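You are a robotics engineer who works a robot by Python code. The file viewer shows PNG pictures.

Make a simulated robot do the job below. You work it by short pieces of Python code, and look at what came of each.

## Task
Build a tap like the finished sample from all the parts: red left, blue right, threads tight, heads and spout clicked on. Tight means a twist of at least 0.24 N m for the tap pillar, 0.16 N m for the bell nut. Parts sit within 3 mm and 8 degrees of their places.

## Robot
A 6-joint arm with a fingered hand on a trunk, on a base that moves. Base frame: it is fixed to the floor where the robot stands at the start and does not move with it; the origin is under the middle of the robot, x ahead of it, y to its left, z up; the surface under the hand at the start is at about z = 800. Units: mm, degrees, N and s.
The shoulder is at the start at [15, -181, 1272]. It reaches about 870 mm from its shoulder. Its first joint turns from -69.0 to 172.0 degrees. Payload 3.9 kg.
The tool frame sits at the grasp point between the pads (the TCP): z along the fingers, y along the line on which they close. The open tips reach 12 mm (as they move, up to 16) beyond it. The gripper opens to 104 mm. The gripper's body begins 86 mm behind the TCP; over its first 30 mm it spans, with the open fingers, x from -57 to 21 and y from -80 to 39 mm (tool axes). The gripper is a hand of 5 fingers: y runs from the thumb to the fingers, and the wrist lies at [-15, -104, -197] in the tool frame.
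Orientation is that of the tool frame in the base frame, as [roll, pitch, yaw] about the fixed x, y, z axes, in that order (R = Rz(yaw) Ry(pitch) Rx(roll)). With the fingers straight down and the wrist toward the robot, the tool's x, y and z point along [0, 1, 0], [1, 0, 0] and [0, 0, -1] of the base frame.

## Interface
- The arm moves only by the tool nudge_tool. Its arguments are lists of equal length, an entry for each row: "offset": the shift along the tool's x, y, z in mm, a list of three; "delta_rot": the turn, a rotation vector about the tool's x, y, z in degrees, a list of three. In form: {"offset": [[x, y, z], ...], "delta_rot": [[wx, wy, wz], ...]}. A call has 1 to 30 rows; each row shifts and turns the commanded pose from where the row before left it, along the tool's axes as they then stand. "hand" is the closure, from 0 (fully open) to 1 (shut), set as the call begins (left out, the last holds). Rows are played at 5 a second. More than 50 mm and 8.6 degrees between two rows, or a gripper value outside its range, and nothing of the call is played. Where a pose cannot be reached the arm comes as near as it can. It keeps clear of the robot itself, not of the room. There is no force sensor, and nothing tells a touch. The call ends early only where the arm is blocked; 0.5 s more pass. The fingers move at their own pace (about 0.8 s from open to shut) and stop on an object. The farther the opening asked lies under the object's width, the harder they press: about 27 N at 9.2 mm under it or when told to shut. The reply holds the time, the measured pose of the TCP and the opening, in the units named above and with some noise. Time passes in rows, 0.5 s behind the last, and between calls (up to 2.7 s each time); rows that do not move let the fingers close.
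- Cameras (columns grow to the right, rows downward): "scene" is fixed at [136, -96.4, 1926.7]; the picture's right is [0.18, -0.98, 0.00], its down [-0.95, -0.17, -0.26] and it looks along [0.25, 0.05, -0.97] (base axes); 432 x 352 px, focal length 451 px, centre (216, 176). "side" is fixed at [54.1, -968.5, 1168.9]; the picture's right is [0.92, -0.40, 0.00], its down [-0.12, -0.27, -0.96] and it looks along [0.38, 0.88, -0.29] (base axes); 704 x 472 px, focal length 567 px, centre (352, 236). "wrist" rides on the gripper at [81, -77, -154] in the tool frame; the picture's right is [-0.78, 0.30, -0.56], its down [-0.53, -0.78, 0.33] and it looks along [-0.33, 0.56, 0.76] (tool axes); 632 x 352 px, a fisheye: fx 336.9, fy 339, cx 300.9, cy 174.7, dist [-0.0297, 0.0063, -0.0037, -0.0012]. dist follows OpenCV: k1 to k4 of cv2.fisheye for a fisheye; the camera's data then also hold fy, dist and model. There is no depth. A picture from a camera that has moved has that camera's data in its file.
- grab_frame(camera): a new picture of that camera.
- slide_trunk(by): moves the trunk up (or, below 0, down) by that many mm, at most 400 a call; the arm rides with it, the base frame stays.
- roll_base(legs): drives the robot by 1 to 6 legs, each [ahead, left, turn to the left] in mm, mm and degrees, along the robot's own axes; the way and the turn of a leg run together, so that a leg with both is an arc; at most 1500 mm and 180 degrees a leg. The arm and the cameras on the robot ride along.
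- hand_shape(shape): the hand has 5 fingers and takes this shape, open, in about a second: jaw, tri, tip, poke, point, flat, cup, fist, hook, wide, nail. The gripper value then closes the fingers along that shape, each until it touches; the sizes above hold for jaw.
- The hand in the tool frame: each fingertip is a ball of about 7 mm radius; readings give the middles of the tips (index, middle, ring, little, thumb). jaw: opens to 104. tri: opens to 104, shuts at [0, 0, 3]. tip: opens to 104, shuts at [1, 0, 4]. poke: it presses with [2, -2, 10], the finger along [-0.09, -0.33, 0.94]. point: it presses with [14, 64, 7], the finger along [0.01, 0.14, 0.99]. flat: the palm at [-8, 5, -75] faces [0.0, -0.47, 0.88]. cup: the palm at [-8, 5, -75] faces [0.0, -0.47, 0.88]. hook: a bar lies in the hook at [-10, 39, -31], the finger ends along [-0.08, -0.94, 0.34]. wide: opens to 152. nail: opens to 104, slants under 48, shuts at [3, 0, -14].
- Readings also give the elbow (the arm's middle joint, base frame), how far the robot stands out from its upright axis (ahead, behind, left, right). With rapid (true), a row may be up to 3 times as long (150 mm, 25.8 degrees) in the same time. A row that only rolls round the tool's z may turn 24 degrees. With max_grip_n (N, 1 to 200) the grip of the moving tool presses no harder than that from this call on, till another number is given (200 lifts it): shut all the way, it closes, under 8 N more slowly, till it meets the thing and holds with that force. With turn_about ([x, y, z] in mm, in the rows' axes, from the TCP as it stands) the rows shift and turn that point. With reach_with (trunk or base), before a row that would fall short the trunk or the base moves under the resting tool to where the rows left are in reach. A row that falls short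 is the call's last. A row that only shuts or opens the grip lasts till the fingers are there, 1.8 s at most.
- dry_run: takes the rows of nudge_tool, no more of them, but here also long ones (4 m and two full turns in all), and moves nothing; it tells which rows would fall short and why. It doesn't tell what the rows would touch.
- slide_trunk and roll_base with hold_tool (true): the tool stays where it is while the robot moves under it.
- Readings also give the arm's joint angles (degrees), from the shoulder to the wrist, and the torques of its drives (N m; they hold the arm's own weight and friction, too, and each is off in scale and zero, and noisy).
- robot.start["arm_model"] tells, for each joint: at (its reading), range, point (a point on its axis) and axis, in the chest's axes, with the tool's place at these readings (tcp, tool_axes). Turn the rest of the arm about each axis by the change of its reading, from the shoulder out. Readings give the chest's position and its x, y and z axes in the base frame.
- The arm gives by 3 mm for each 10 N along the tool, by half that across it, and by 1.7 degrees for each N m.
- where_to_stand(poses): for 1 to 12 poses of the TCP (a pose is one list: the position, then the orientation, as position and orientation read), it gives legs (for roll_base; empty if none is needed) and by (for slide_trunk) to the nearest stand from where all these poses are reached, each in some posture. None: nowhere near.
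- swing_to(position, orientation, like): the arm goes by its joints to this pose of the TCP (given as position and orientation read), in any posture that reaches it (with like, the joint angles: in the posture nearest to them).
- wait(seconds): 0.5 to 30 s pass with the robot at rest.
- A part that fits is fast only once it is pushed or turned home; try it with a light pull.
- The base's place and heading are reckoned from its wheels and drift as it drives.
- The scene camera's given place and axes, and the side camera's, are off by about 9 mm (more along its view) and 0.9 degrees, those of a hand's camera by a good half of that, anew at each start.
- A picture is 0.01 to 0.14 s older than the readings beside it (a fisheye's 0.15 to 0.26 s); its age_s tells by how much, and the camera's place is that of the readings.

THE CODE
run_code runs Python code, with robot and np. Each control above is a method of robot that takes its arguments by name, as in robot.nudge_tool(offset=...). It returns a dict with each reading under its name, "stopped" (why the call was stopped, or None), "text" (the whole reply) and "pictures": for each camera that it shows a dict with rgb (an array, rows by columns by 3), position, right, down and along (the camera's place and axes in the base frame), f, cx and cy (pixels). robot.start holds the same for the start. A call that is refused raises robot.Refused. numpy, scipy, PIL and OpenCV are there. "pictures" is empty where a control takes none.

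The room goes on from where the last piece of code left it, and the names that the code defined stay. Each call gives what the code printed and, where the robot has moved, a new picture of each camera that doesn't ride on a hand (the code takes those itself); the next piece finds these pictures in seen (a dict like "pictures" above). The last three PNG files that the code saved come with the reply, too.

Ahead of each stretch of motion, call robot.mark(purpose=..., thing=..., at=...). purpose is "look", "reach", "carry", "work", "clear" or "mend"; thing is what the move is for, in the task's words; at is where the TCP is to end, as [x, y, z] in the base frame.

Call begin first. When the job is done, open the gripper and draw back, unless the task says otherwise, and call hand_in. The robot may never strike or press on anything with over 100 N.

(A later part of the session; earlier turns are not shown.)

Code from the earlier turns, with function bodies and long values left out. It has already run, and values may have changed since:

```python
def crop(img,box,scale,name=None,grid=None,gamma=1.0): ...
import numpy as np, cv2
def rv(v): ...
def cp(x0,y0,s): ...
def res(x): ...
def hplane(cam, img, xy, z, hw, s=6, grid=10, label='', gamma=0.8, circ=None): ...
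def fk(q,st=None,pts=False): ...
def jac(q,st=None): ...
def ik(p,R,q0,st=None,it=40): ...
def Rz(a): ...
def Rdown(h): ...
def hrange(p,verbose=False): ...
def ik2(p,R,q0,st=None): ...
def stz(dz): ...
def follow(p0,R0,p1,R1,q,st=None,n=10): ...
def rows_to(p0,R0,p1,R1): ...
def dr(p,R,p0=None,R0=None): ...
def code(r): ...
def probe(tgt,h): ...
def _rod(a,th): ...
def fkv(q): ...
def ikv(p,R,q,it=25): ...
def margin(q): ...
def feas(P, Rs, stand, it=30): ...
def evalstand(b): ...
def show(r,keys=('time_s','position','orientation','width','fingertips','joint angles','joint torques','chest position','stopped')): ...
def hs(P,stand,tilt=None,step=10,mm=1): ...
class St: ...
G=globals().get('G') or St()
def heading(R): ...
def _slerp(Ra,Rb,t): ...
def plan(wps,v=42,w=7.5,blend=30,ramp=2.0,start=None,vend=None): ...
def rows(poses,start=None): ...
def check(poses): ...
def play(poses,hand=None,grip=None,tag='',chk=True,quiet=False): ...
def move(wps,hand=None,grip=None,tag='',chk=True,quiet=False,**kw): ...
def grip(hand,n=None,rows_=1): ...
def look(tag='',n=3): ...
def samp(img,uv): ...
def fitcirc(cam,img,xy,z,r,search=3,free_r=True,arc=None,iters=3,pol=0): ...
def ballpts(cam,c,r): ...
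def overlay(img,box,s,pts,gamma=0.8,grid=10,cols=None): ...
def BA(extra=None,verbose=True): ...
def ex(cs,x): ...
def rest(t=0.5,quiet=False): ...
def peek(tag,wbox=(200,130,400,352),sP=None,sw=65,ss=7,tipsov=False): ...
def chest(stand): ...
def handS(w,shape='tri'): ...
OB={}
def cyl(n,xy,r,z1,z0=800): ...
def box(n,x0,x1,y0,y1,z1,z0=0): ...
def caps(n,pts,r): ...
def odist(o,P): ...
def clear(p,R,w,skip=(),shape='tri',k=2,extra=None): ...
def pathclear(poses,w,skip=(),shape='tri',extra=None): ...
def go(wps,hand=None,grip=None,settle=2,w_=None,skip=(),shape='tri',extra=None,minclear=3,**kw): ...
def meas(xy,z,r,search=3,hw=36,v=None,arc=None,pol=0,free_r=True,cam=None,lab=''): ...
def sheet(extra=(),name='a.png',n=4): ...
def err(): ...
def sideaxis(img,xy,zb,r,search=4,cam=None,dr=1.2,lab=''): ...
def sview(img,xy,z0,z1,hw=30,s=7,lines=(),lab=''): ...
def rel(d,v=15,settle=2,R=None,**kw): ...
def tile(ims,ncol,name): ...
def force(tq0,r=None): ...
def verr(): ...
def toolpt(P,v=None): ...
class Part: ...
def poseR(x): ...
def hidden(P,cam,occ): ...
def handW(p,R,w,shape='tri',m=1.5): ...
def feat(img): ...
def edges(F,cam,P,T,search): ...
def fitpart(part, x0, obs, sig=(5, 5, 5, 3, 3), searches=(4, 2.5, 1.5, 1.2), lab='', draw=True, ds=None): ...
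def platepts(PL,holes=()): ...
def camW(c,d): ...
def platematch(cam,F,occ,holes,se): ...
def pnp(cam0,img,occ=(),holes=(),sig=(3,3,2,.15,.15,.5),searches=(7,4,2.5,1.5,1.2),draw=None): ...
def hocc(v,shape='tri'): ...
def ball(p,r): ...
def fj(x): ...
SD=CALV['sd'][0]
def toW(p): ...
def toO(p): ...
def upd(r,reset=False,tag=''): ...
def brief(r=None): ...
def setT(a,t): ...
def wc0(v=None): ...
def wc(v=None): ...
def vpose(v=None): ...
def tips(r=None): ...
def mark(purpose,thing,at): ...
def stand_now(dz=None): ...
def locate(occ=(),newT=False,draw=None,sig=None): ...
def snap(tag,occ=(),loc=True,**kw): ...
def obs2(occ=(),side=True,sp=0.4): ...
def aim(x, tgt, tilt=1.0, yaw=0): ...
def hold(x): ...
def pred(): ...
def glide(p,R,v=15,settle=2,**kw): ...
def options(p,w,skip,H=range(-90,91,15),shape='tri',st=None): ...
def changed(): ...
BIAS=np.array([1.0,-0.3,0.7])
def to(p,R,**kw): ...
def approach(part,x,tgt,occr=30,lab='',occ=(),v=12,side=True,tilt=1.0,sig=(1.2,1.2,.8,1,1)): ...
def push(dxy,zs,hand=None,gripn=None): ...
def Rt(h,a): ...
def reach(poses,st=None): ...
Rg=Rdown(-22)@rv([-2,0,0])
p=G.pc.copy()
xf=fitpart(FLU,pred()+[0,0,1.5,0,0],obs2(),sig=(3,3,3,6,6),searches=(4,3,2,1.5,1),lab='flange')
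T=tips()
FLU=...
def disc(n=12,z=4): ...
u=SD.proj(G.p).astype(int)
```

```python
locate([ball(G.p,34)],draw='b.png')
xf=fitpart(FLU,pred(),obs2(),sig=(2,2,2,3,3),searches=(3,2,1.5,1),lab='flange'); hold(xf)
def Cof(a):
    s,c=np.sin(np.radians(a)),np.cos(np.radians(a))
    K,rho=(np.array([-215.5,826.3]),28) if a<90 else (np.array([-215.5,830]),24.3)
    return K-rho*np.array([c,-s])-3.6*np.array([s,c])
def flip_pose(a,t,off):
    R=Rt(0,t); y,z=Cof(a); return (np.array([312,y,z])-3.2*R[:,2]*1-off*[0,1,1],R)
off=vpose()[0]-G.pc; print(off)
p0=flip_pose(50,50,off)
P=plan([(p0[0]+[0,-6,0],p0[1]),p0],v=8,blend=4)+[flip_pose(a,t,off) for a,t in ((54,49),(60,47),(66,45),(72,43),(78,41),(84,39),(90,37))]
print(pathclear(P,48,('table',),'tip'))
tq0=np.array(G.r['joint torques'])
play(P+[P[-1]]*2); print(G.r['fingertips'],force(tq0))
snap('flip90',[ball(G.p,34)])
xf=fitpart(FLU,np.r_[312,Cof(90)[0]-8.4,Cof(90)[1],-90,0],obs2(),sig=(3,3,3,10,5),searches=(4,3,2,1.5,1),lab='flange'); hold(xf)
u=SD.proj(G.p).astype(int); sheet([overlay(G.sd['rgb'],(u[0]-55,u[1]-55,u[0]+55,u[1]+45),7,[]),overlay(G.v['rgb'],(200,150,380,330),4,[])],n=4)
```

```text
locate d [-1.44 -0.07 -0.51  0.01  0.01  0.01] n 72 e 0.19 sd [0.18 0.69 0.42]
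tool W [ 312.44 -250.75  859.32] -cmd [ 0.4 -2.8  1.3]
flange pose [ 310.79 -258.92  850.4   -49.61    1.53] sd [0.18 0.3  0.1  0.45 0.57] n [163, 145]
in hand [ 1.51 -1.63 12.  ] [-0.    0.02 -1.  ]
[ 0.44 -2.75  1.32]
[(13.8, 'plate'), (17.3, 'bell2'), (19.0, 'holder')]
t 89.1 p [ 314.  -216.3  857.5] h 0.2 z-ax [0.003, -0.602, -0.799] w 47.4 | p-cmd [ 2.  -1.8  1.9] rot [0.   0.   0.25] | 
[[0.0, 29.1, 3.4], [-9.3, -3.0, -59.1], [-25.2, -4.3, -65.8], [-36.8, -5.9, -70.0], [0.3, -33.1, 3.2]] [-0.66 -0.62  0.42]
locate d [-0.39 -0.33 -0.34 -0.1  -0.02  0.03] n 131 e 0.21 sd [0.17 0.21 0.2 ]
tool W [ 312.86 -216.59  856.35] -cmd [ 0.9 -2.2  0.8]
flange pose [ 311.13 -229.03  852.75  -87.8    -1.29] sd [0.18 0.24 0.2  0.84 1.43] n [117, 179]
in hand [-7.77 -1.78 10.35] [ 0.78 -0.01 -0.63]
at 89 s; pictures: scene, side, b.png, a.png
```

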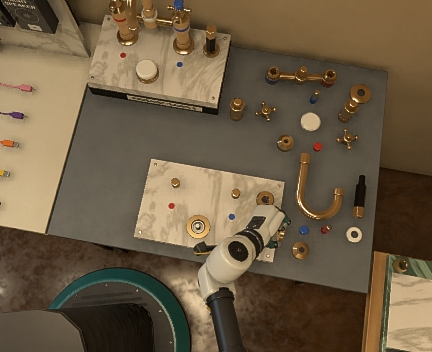

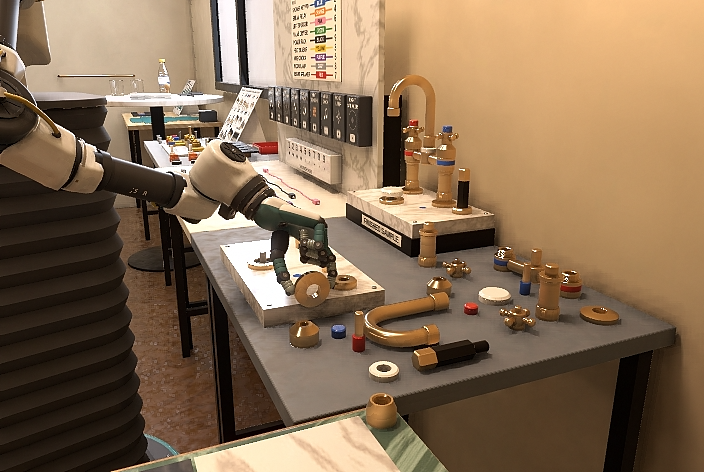

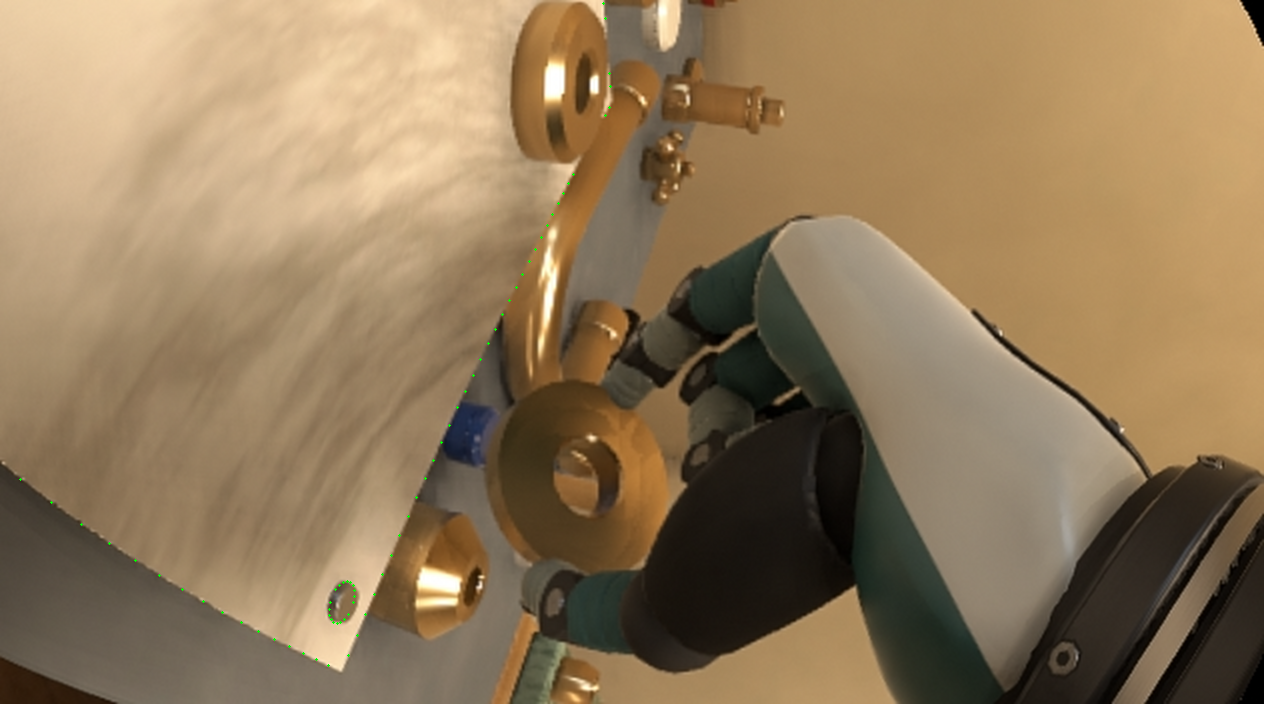

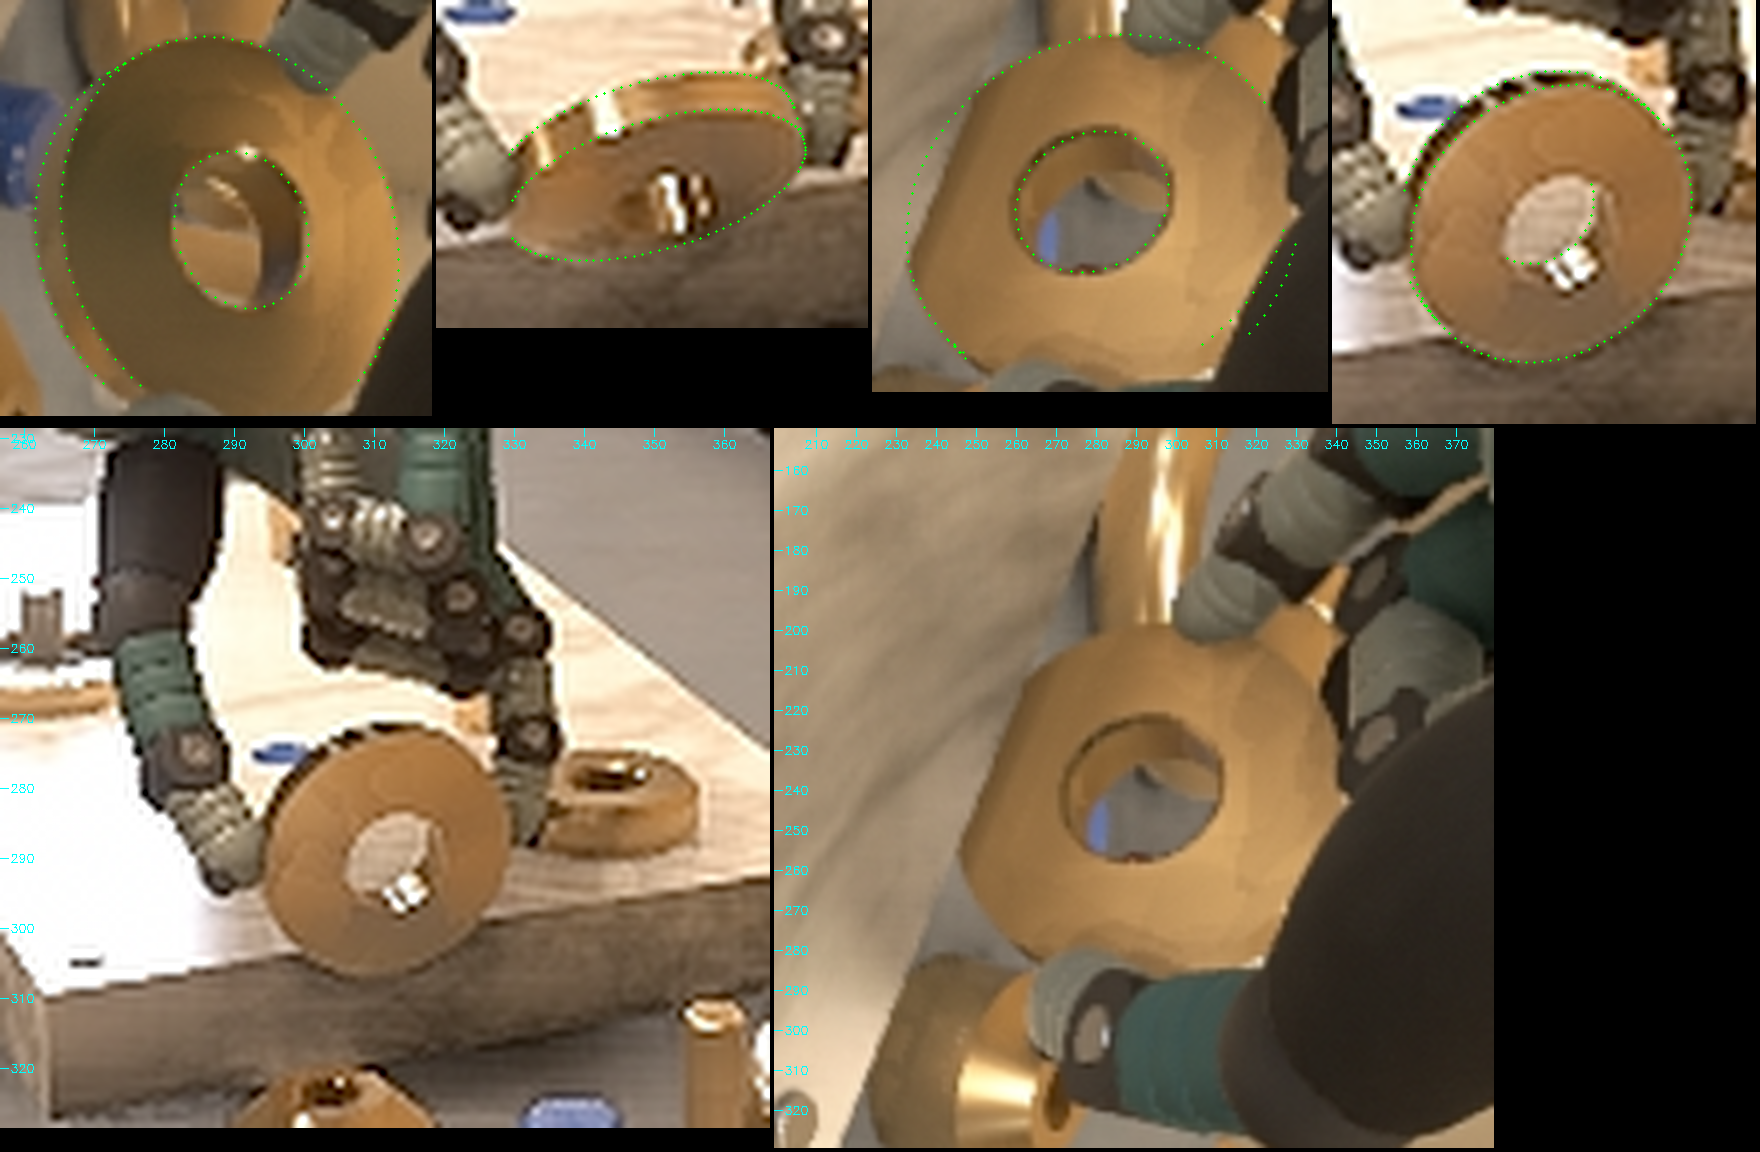

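```python
off=vpose()[0]-G.pc
P=[flip_pose(a,t,off+[0,0,-0.8]) for a,t in ((94,35),(100,33),(106,30),(112,27),(118,24),(125,21))]
tq0=np.array(G.r['joint torques'])
play(P+[P[-1]]*2); print(G.r['fingertips'],force(tq0))
def flipfit(a):
    s,c=np.sin(np.radians(a)),np.cos(np.radians(a)); C_=Cof(a)
    x=fitpart(FLU,np.r_[311,C_[0]-9*s,C_[1]-9*c-1,-a,0],obs2(),sig=(3,3,3,10,5),searches=(4,3,2,1.5,1),lab='flange')
    print('rim centre in hand',toolpt(x[:3]+poseR(x)@[0,0,8.15]),'normal',vpose()[1].T@poseR(x)[:,2])
    u=SD.proj(G.p).astype(int); sheet([overlay(G.sd['rgb'],(u[0]-55,u[1]-55,u[0]+55,u[1]+45),7,[]),overlay(G.v['rgb'],(200,150,380,330),4,[])],n=2); return x
snap('flip125',[ball(G.p,34)]); xf=flipfit(125)
```

```text
t 90.8 p [ 313.2 -200.7  856.2] h 0.1 z-ax [-0.001, -0.358, -0.934] w 46.7 | p-cmd [1.2 0.5 1.2] rot [-0.    0.09  0.11] | 
[[-0.2, 29.4, 3.3], [-9.3, -3.0, -59.1], [-25.2, -4.3, -65.8], [-36.8, -5.9, -70.0], [-1.0, -33.0, 2.5]] [-4.25  2.01  5.42]
locate d [-0.57 -0.92  0.34 -0.1  -0.    0.06] n 125 e 0.20 sd [0.19 0.27 0.23]
tool W [ 313.55 -202.29  854.92] -cmd [ 1.5 -1.1 -0. ]
flange pose [ 312.57 -211.82  855.67 -126.47    3.73] sd [0.24 0.23 0.2  0.33 1.39] n [133, 171]
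rim centre in hand [-1.31 -0.78  4.91] normal [0.96 0.03 0.27]
at 91 s; pictures: scene, side, a.png
```

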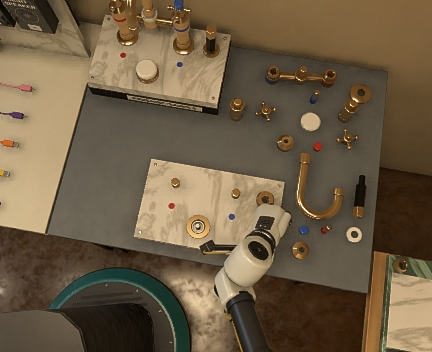

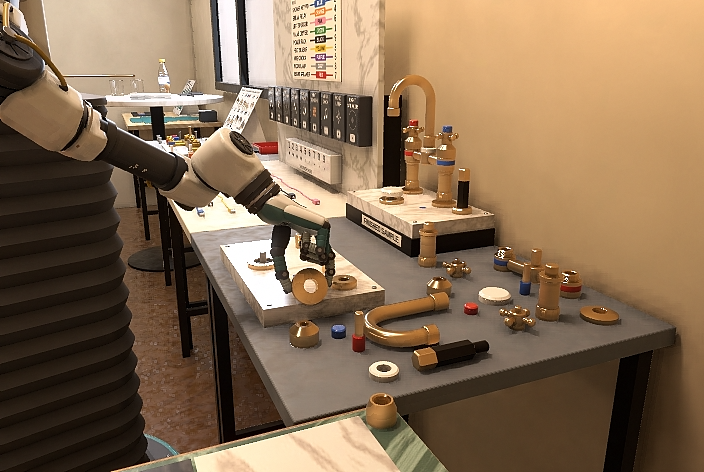

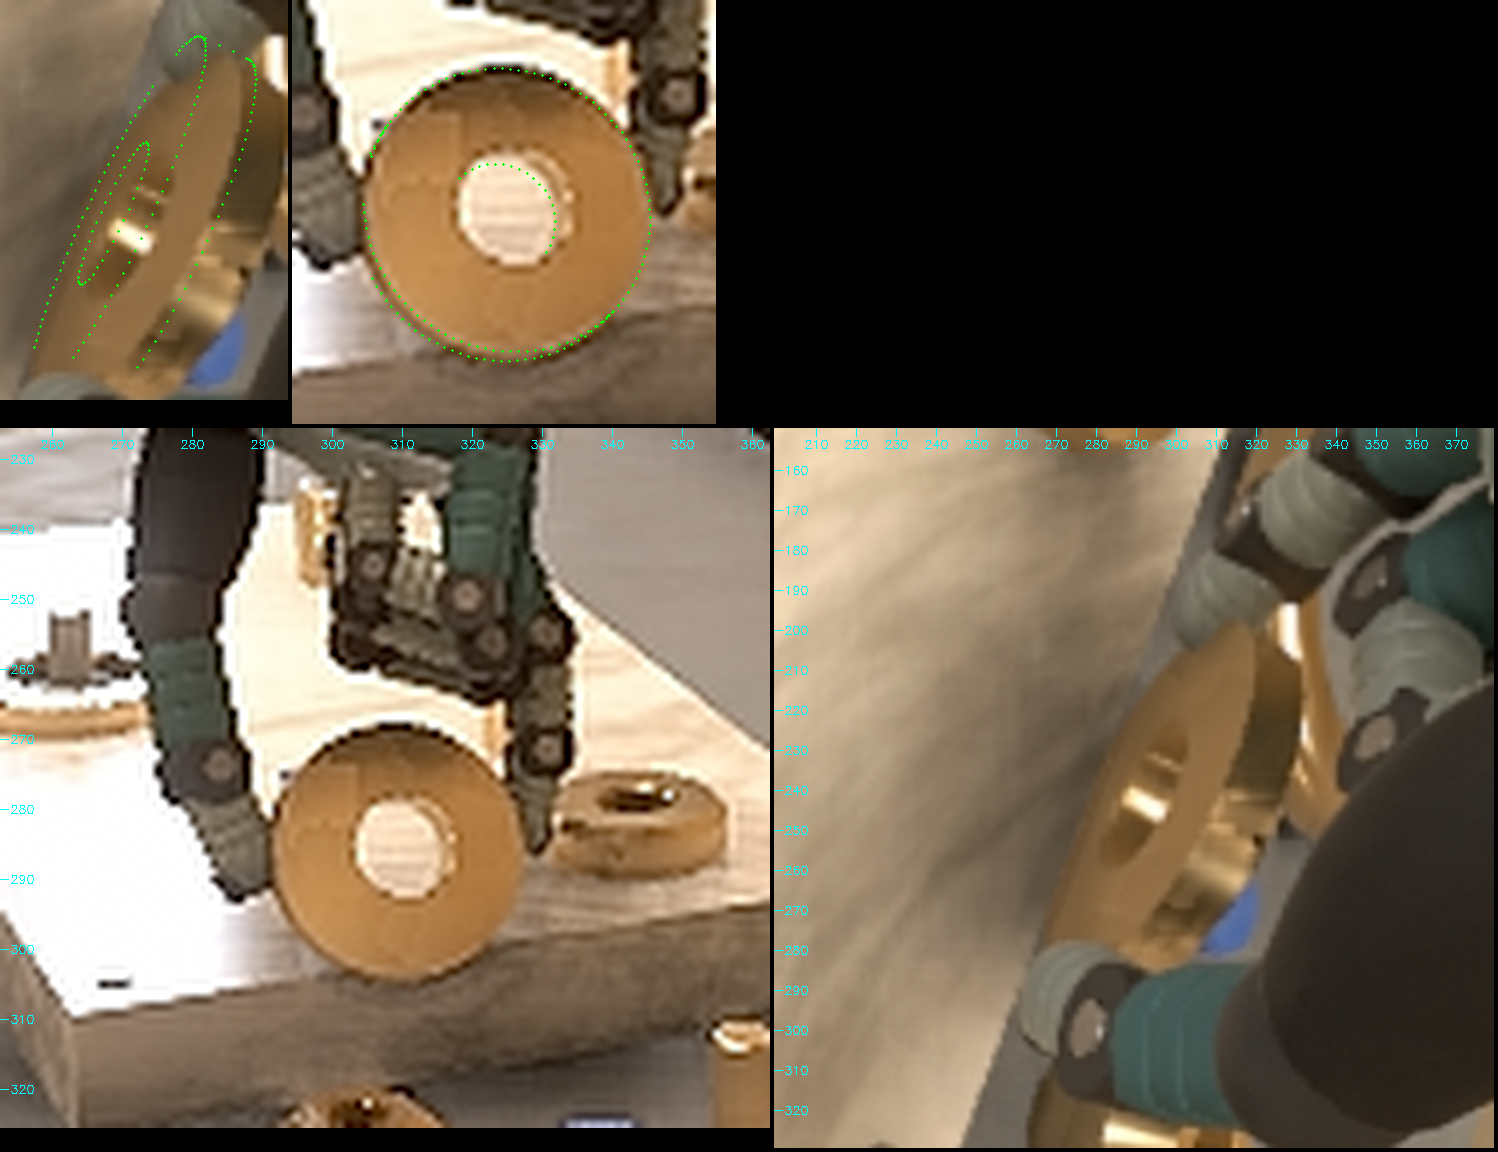

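```python
FLU2=Part(FLU.prof.tolist(),circ=[(27.9,11.9),(28,4.3),(11.3,12),(11.2,0.3)],sil=[((28,4.3),(28,11.6))])
for a,y in ((105,-218),(112,-216),(118,-215)):
    x=fitpart(FLU2,[312,y,854,-a,0],obs2(),sig=(3,3,3,10,5),searches=(3,2,1.5,1),lab='flange')
    print('rim centre in hand',toolpt(x[:3]+poseR(x)@[0,0,8.15]),'normal',vpose()[1].T@poseR(x)[:,2])
sheet(n=6)
```

```text
flange pose [ 311.18 -217.13  855.37 -106.3     2.49] sd [0.23 0.25 0.24 0.59 1.44] n [106, 216]
rim centre in hand [-5.89 -2.19  4.25] normal [ 1.    0.02 -0.08]
flange pose [ 312.01 -215.03  856.17 -118.8    -0.64] sd [0.18 0.17 0.16 0.28 0.85] n [160, 218]
rim centre in hand [-4.26 -1.58  4.52] normal [ 0.99 -0.    0.14]
flange pose [ 312.01 -215.02  856.17 -118.82   -0.68] sd [0.18 0.17 0.16 0.29 0.85] n [160, 218]
rim centre in hand [-4.25 -1.58  4.51] normal [ 0.99 -0.    0.14]
at 91 s; pictures: a.png
```

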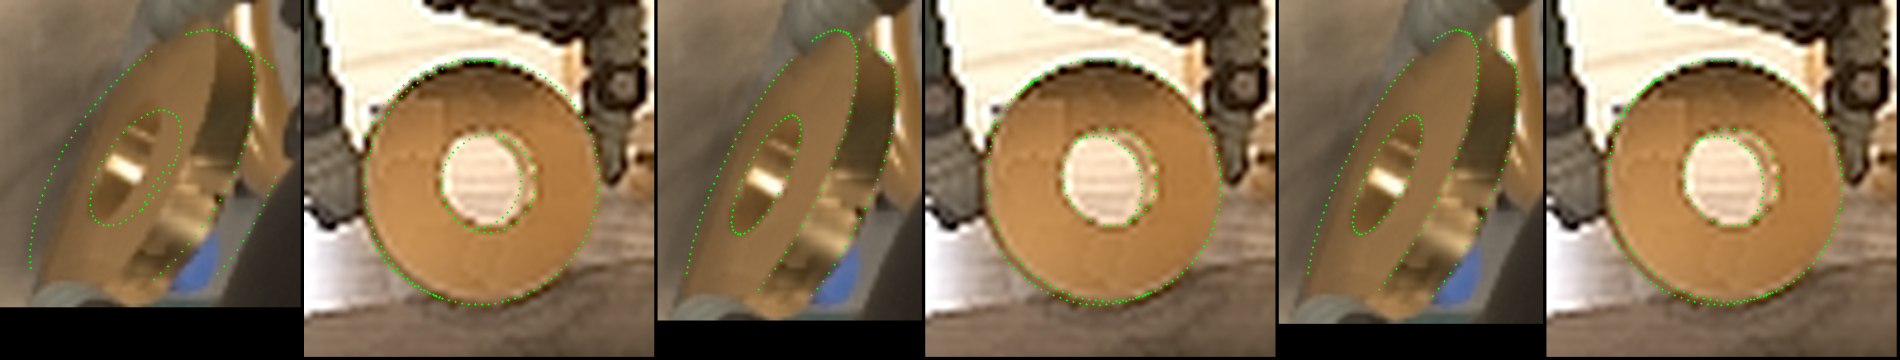

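```python
xf=x; hold(xf); off=vpose()[0]-G.pc
Rl=Rt(0,49); pl=np.array([305,-168,848.8])-[0,-2,0.8]
P=plan([(G.pc+[0,3.0,9.5],G.Rc),(G.pc+[-3,18,8],Rt(0,35)),(pl,Rl)],v=9,w=4,blend=6)
print(len(P),pathclear(P,48,('table',),'tip'))
tq0=np.array(G.r['joint torques'])
play(P+[P[-1]]*2); print(G.r['fingertips'],force(tq0))
snap('flip land',[ball(G.p,34)]); 
def predR():
    p,R=vpose(); a=R@G.ha; return np.r_[p+R@G.hp,np.degrees(np.arctan2(-a[1],a[2])),0]
print(predR())
x=fitpart(FLU2,predR(),obs2(),sig=(3,3,3,10,5),searches=(3,2,1.5,1),lab='flange'); print('low corner',x[:3]+poseR(x)@[0,28,12])
u=SD.proj(G.p).astype(int); sheet([overlay(G.sd['rgb'],(u[0]-55,u[1]-55,u[0]+55,u[1]+45),7,[]),overlay(G.v['rgb'],(200,150,380,330),4,[])],n=2)
```

```text
in hand [-12.33  -1.57   3.41] [ 0.99 -0.    0.14]
10 [(6.2, 'holder'), (7.1, 'plate'), (29.1, 'studR')]
t 93.3 p [ 308.1 -166.6  848.5] h -0.1 z-ax [0.0, -0.755, -0.656] w 46.2 | p-cmd [ 3.1 -0.6  0.5] rot [-0.   -0.13 -0.1 ] | 
[[-0.2, 29.4, 3.3], [-9.3, -3.0, -59.1], [-25.2, -4.3, -65.8], [-36.8, -5.9, -70.0], [-0.7, -33.6, 3.1]] [  8.55 -10.11  -6.13]
locate d [-0.41 -1.12 -0.71 -0.05 -0.01 -0.05] n 104 e 0.22 sd [0.16 0.23 0.24]
tool W [ 307.52 -166.77  848.14] -cmd [ 2.5 -0.8  0.1]
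[ 305.93 -177.43  855.2  -146.79    0.  ]
flange pose [ 306.39 -177.89  855.29 -146.05   -3.24] sd [0.19 0.31 0.11 0.26 1.78] n [159, 221]
low corner [ 307.38 -194.41  829.71]
at 93 s; pictures: scene, side, a.png
```

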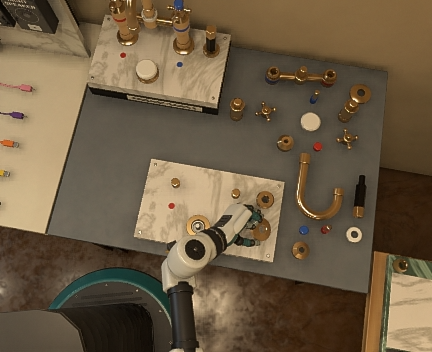

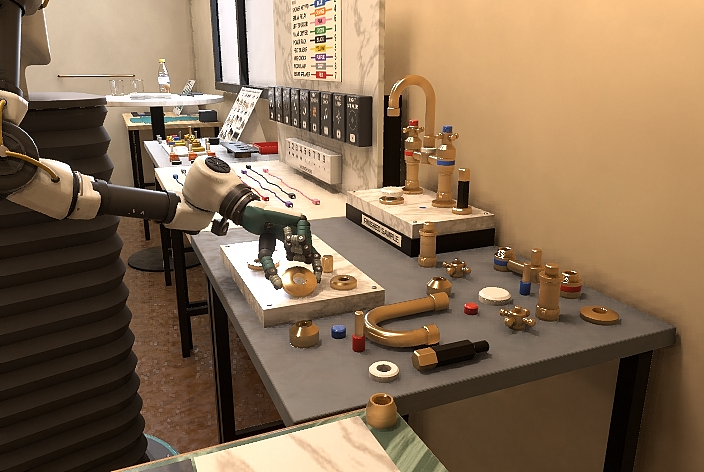

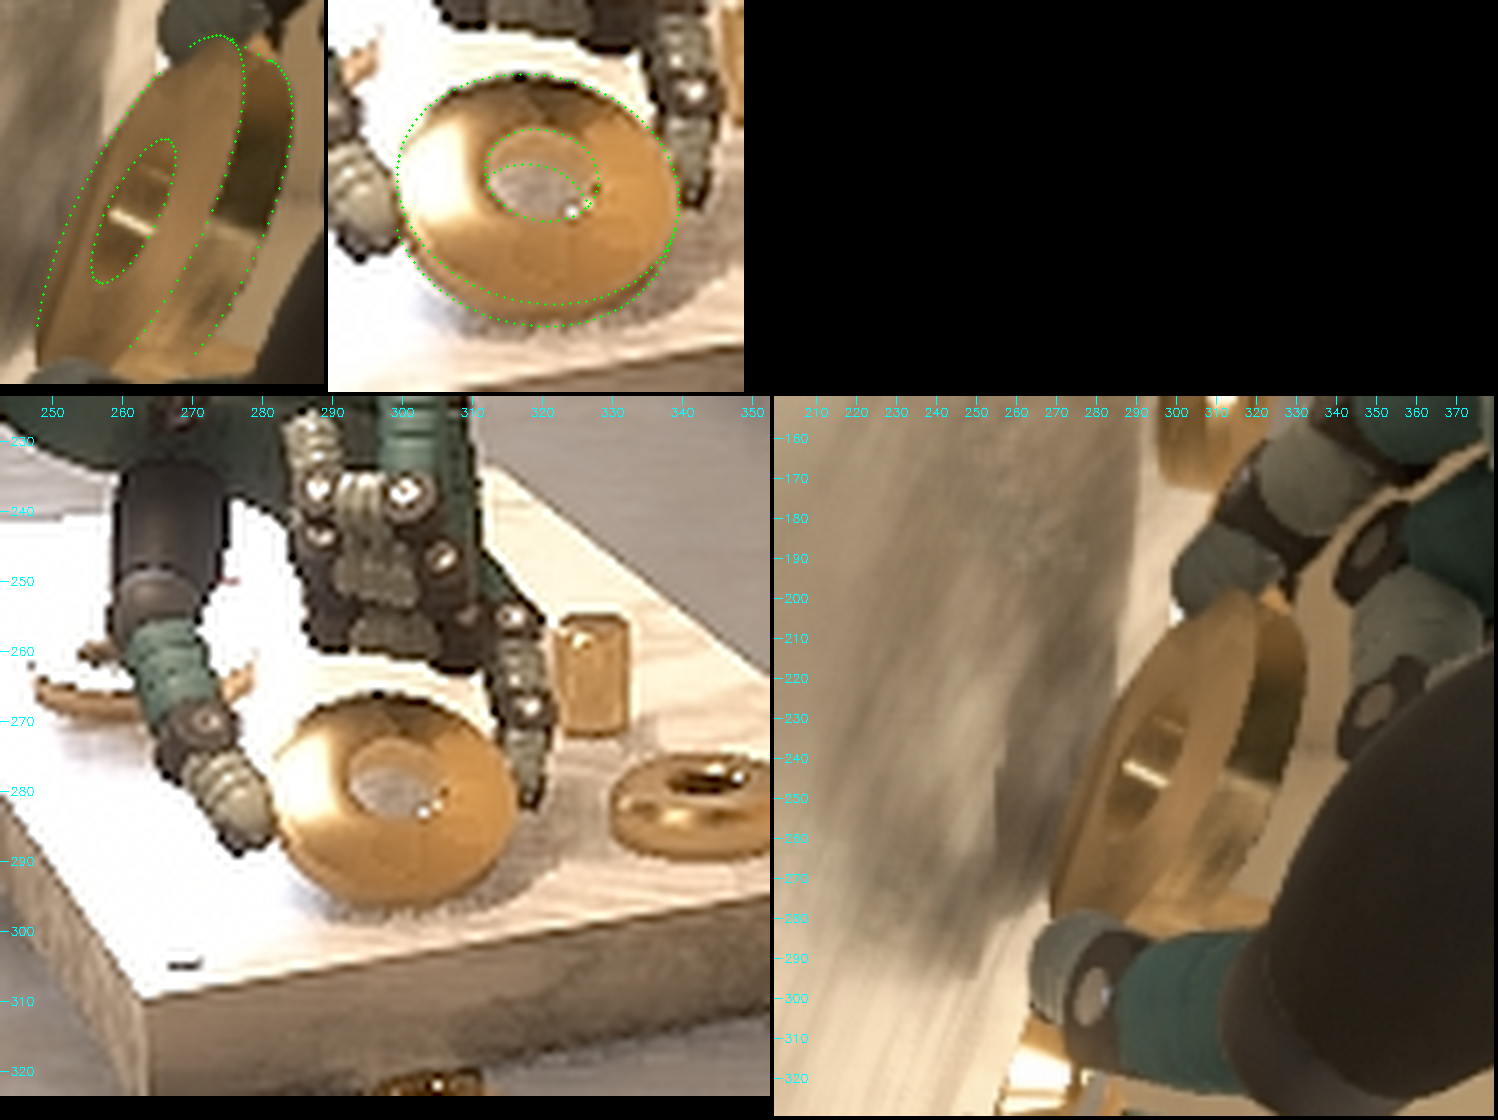

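```python
P=[(G.pc,G.Rc)]*3+plan([(G.pc+[0,3,22],Rt(0,42)),([312,-165,880],Rt(-15,0))],v=25,w=7.5,blend=15)
cyl('flN',[307,-166],28,842)
print(pathclear(P,70,('table',),'tip'),check(P))
play(P+[P[-1]]*2,hand=0.33)
snap('flipped',[ball([307,-166,836],32)])
FLANGE=Part([(11,0),(27.6,0),(28,.4),(28,7.7),(23,10),(17,11.7),(12,12),(11,11.3)],circ=[(27.9,.1),(28,7.7),(11.2,11.8),(11.2,0)],sil=[((28,.4),(28,7.7))])
xf=fitpart(FLANGE,[307,-166,830,0,0],obs2(),sig=(5,5,.2,.2,.2),searches=(6,4,3,2,1.5,1),lab='flange'); sheet([crop(G.v['rgb'],(0,0,632,352),1.5)],n=2)
```

```text
[(2.2, 'holder'), (5.3, 'flN'), (7.1, 'plate')] None
t 97.0 p [ 314.5 -164.4  877.7] h -14.1 z-ax [-0.006, -0.036, -0.999] w 71.8 | p-cmd [ 2.5  0.6 -2.3] rot [-2.08  0.33  0.85] | 
locate d [-0.35  0.71 -0.41 -0.06  0.08  0.06] n 142 e 0.19 sd [0.3  0.33 0.26]
tool W [ 314.65 -164.02  877.47] -cmd [ 2.7  1.  -2.5]
flange pose [ 304.55 -175.83  830.14   -0.06    0.01] sd [0.12 0.12 0.13 0.18 0.19] n [188, 207]
at 97 s; pictures: scene, side, a.png
```

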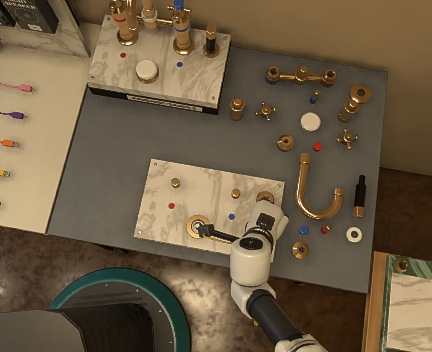

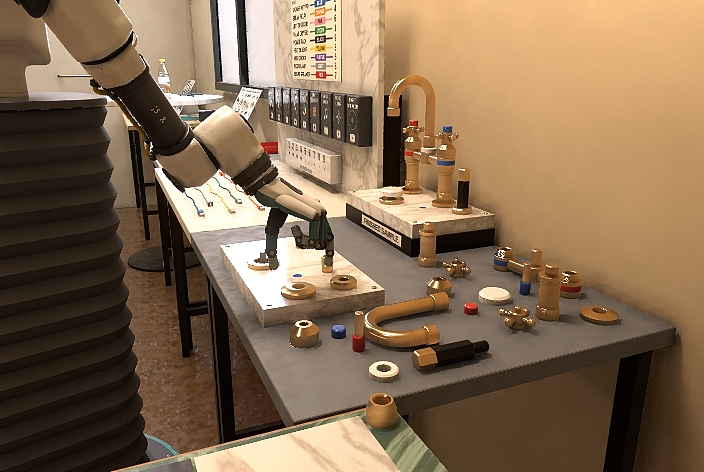

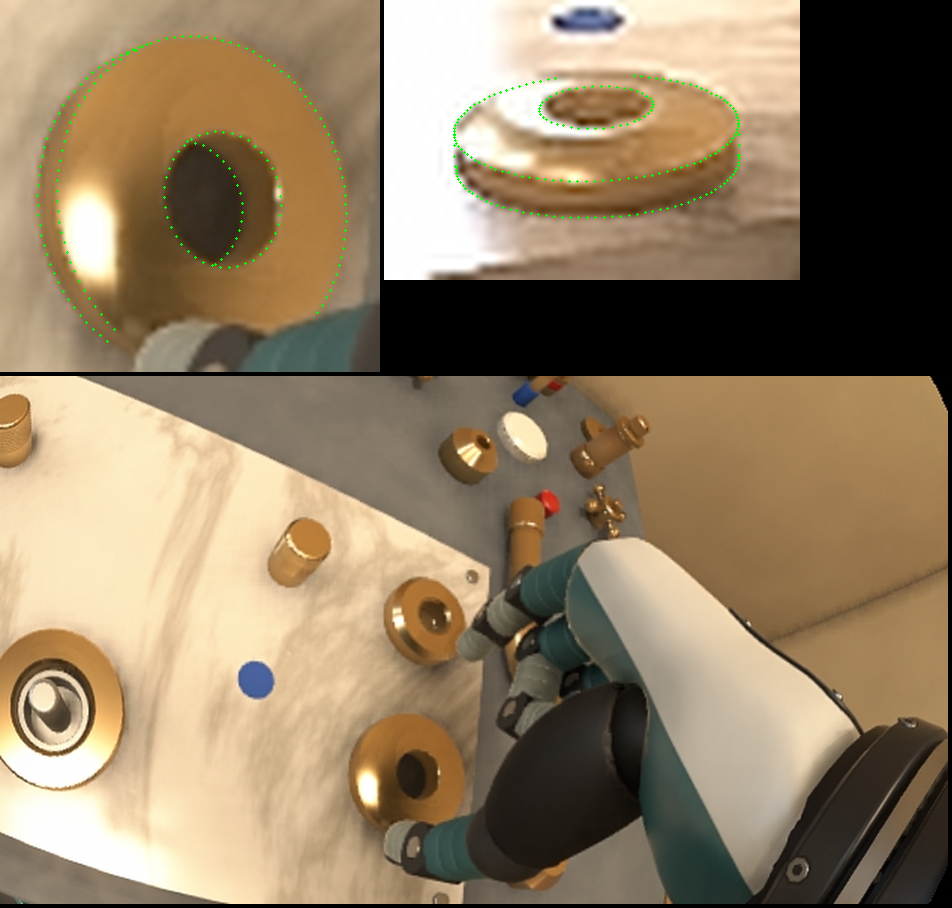

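```python
cyl('flN',xf,28,842)
for dz in (75,82): print(hs([304.5,-175.8,835],stand_now(dz),mm=3),hs([304.5,-175.8,875],stand_now(dz),mm=3))
options([304.5,-175.8,838],66,['flN','plate'],range(-75,76,15),'tip')
print(G.r['joint angles'])
r=robot.hand_shape(shape='nail'); upd(r); print(r['fingertips'],r['width'])
```

```text
[(-120, 10), (50, 130)] [(-100, -30), (80, 130)]
[(-120, 10), (30, 140)] [(-110, -20), (80, 130)]
reach [(-130, 10), (50, 140)] [(-75, 42.0, 'bell2'), (-60, 37.9, 'holder'), (-45, 26.0, 'holder'), (-30, 12.8, 'holder'), (-15, 1.6, 'holder'), (0, -3.5, 'holder'), (15, 0.9, 'holder'), (30, 11.8, 'holder'), (45, 24.7, 'holder'), (60, 23.8, 'holder'), (75, 23.2, 'holder')]
[-56.7, 79.3, 0.0, 107.2, -5.1, -36.3, 107.2]
[[-0.2, 57.6, 2.5], [-8.2, -3.8, -46.9], [-25.1, -7.1, -54.8], [-35.7, -7.5, -62.0], [0.3, -59.1, 1.1]] 97.5
at 98 s; pictures: scene, side
```

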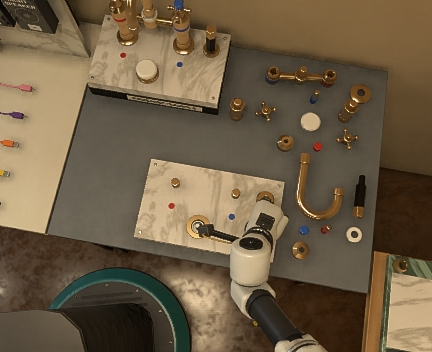

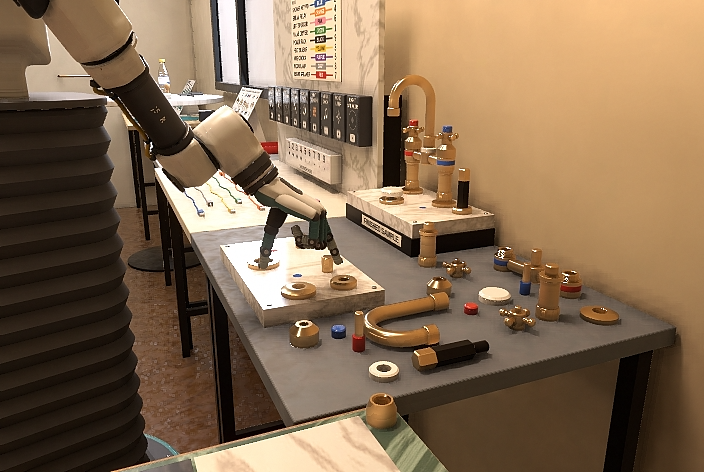

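```python
G.shape='nail'; mark('reach','flange',[304.5,-175.8,838])
go([([303.5,-175.8,864],Rdown(-50))],hand=0.38,shape='tip',v=30)
print(G.r['fingertips'],G.r['joint angles'])
snap('nail above',[ball([304.5,-176,836],32)]); T=tips()
u=SD.proj(G.p).astype(int); sheet([overlay(G.sd['rgb'],(u[0]-55,u[1]-55,u[0]+55,u[1]+45),8,[ballpts(SD,T[i],6.5) for i in (0,4)]),overlay(G.v['rgb'],(200,140,380,340),4,[ballpts(wc(),T[i],6.5) for i in (0,4)])],n=2)
```

```text
clear [(13.6, 'flN'), (22.5, 'plate'), (25.7, 'holder')] 7
t 101.6 p [ 305.1 -175.7  862.6] h -49.0 z-ax [-0.004, -0.038, -0.999] w 64.7 | p-cmd [ 1.6  0.1 -1.4] rot [-2.18  0.24  0.97] | 
[[-0.5, 39.1, -1.6], [-8.2, -3.8, -46.9], [-25.1, -7.1, -54.8], [-35.7, -7.5, -62.0], [-1.3, -40.9, -2.0]] [-28.9, 45.0, 0.0, 107.8, -0.5, -71.5, 89.5]
locate d [-1.76 -0.01 -0.07  0.02  0.05 -0.09] n 110 e 0.20 sd [0.31 0.29 0.31]
tool W [ 304.82 -175.96  861.95] -cmd [ 1.3 -0.2 -2. ]
at 102 s; pictures: scene, side, a.png
```

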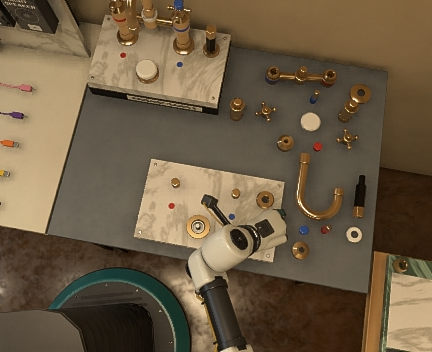

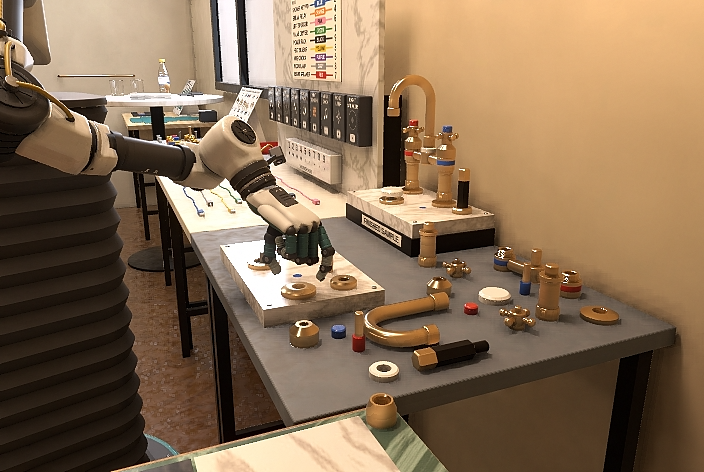

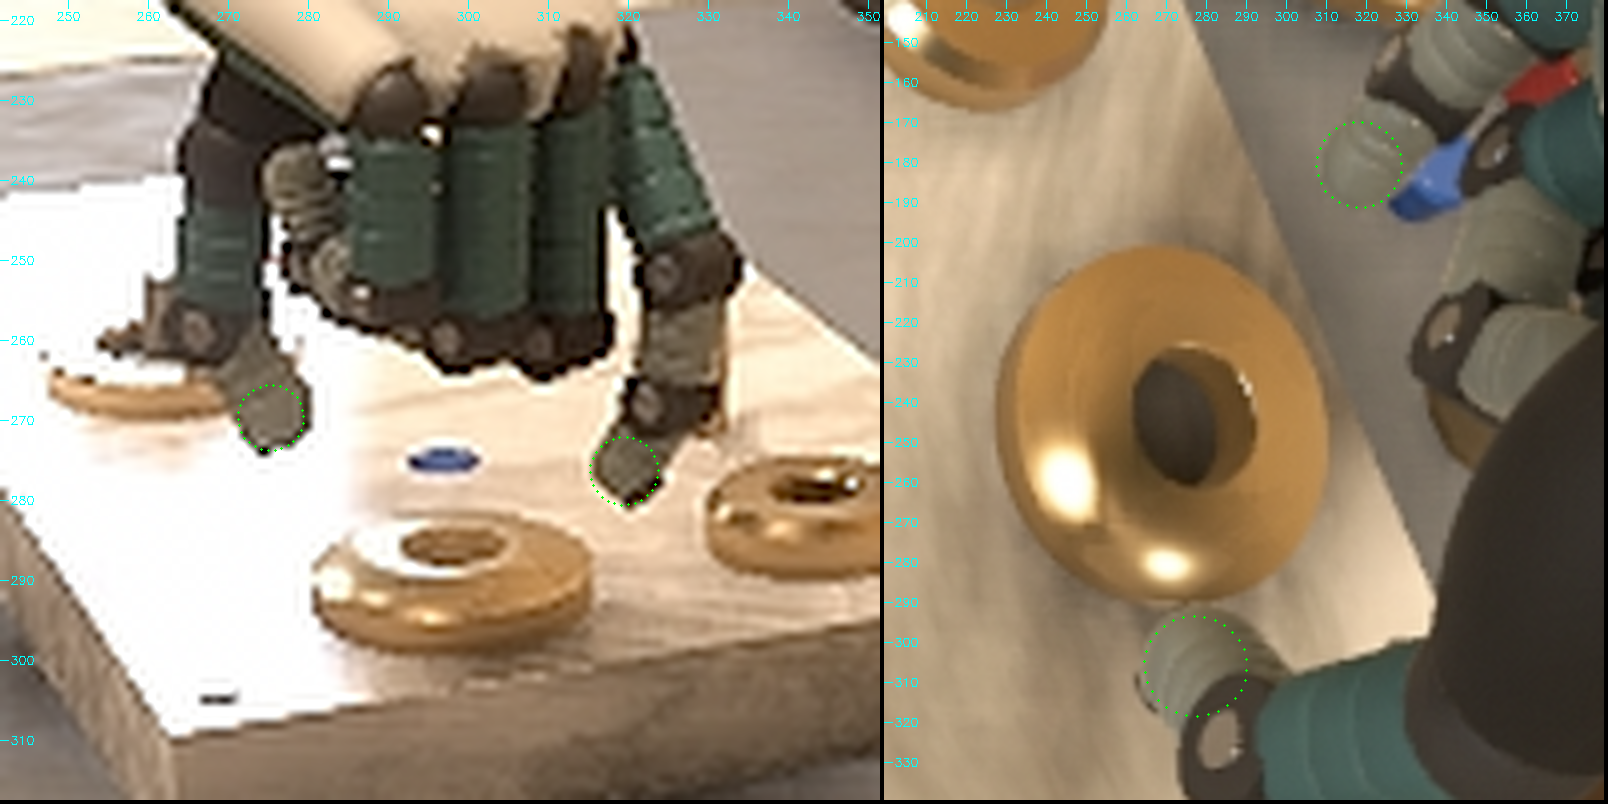

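```python
print({k for l in G.log for k in l}-set(G.log[0]))
for l in G.log[-5:]: print({k:v for k,v in l.items() if k not in G.log[0]})
def resync(bias=BIAS):
    p,R=vpose(); G.pc=p-bias; G.Rc=R
resync([1.0,0,0])
go([(np.array([304.5,-175.8,839])-[1,0,0.5],Rdown(-50))],hand=0.425,shape='tip',v=12,skip=('flN','plate'))
print(G.r['fingertips'],G.r['joint torques'])
snap('nail low',[ball([304.5,-176,836],32)]); T=tips(); print(T[[0,4]])
def two(sw=45,wb=(220,150,380,330),T=None):
    u=SD.proj(G.p).astype(int); sheet([overlay(G.sd['rgb'],(u[0]-sw,u[1]-sw,u[0]+sw,u[1]+int(sw*.7)),int(400/sw),[] if T is None else [ballpts(SD,t,6.5) for t in T]),overlay(G.v['rgb'],wb,4,[] if T is None else [ballpts(wc(),t,6.5) for t in T])],n=2)
two(T=T[[0,4]])
```

```text
{"joints allow a turn about the tool's z of"}
{"joints allow a turn about the tool's z of": [140.0, -40.0]}
{"joints allow a turn about the tool's z of": [140.0, -130.0]}
{"joints allow a turn about the tool's z of": [0.0, 0.0]}
{}
{"joints allow a turn about the tool's z of": [70.0, -40.0]}
clear [(27.0, 'table'), (31.1, 'holder'), (52.7, 'bell2')] 4
t 103.1 p [ 304.2 -174.3  840. ] h -49.9 z-ax [0.002, -0.003, -1.0] w 59.5 | p-cmd [0.7 1.5 1.5] rot [-0.15 -0.13  0.05] | 
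[[0.2, 36.9, -4.4], [-8.2, -3.8, -46.9], [-24.9, -7.0, -56.1], [-35.7, -7.5, -62.0], [0.5, -38.4, -5.7]] [2.9, 9.94, 0.09, 6.24, -1.4, 0.1, 0.19]
locate d [ 0.95  0.32 -0.92 -0.04 -0.01 -0.02] n 102 e 0.20 sd [0.29 0.26 0.31]
tool W [ 304.93 -175.07  839.61] -cmd [1.4 0.7 1.1]
[[ 328.84 -203.15  844.18]
 [ 280.57 -145.35  845.14]]
at 103 s; pictures: scene, side, a.png
```

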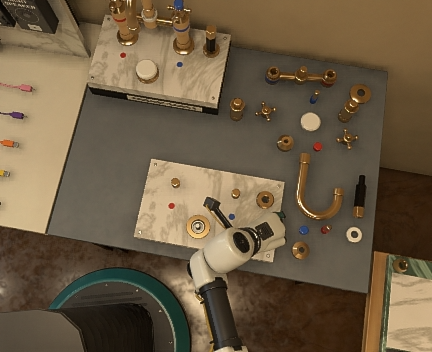

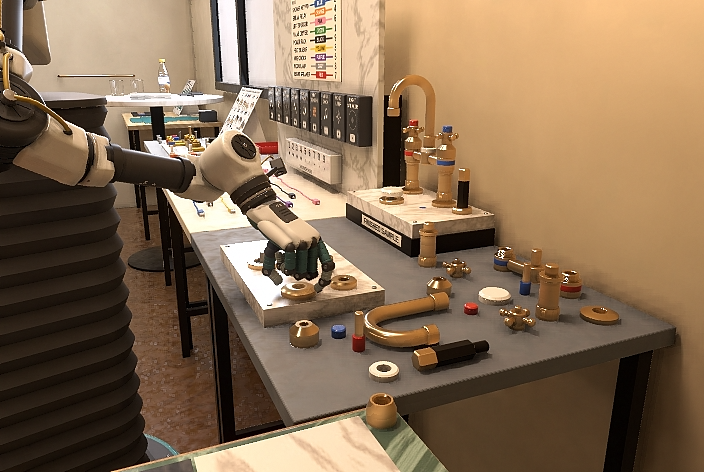

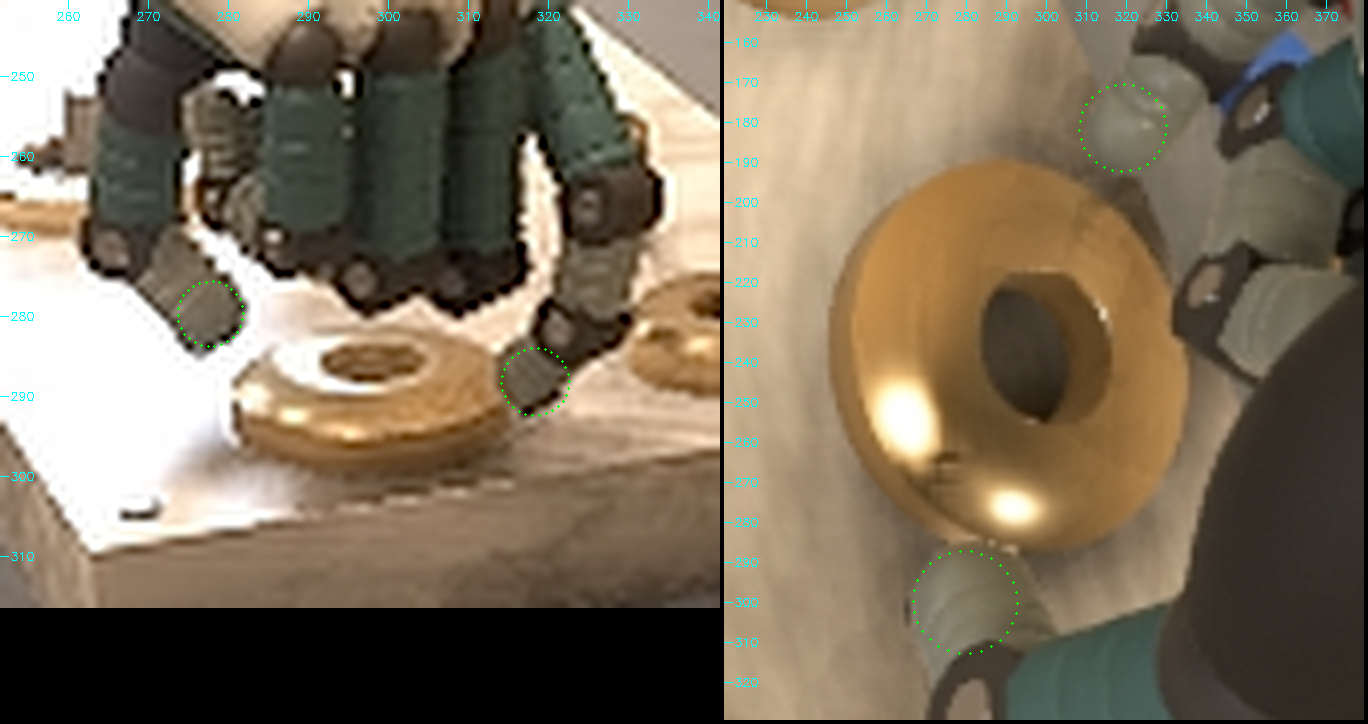

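```python
Rn=Rdown(-50)@rv([-0.7,0,0]); tq0=np.array(G.r['joint torques'])
p=G.pc+[-0.4,-0.7,0]
play([(p+[0,0,-z],Rn) for z in (2.5,6,8.5)],chk=False); print(G.r['fingertips'],force(tq0))
play([(p+[0,0,-z],Rn) for z in (9.5,11,12,12)],hand=0.48,grip=5,chk=False); print(G.r['fingertips'],force(tq0))
snap('nail touch',[ball([304.5,-176,836],32)]); T=tips(); print(T[[0,4]]); two()
```

```text
t 104.1 p [ 304.1 -176.7  833.8] h -49.6 z-ax [0.003, -0.006, -1.0] w 59.4 | p-cmd [ 1.  -0.2  3.8] rot [0.16 0.27 0.35] | 
[[0.2, 36.9, -4.4], [-8.2, -3.8, -46.9], [-24.9, -7.0, -56.1], [-35.7, -7.5, -62.0], [0.5, -38.4, -5.7]] [0.56 0.04 1.95]
t 105.4 p [ 304.4 -174.9  830.8] h -49.6 z-ax [0.002, -0.005, -1.0] w 57.1 | p-cmd [1.3 1.6 4.3] rot [0.24 0.33 0.35] | 
[[-0.7, 32.1, -6.8], [-8.9, -4.1, -55.7], [-24.7, -7.4, -63.0], [-36.5, -7.5, -67.8], [0.3, -35.4, -8.4]] [-2.2   2.44  5.7 ]
locate d [-0.2   0.35 -0.5  -0.05  0.02 -0.1 ] n 102 e 0.20 sd [0.26 0.24 0.29]
tool W [ 304.31 -175.98  830.51] -cmd [1.2 0.5 4. ]
[[ 324.5  -200.89  837.52]
 [ 281.66 -148.7   838.68]]
at 105 s; pictures: scene, side, a.png
```

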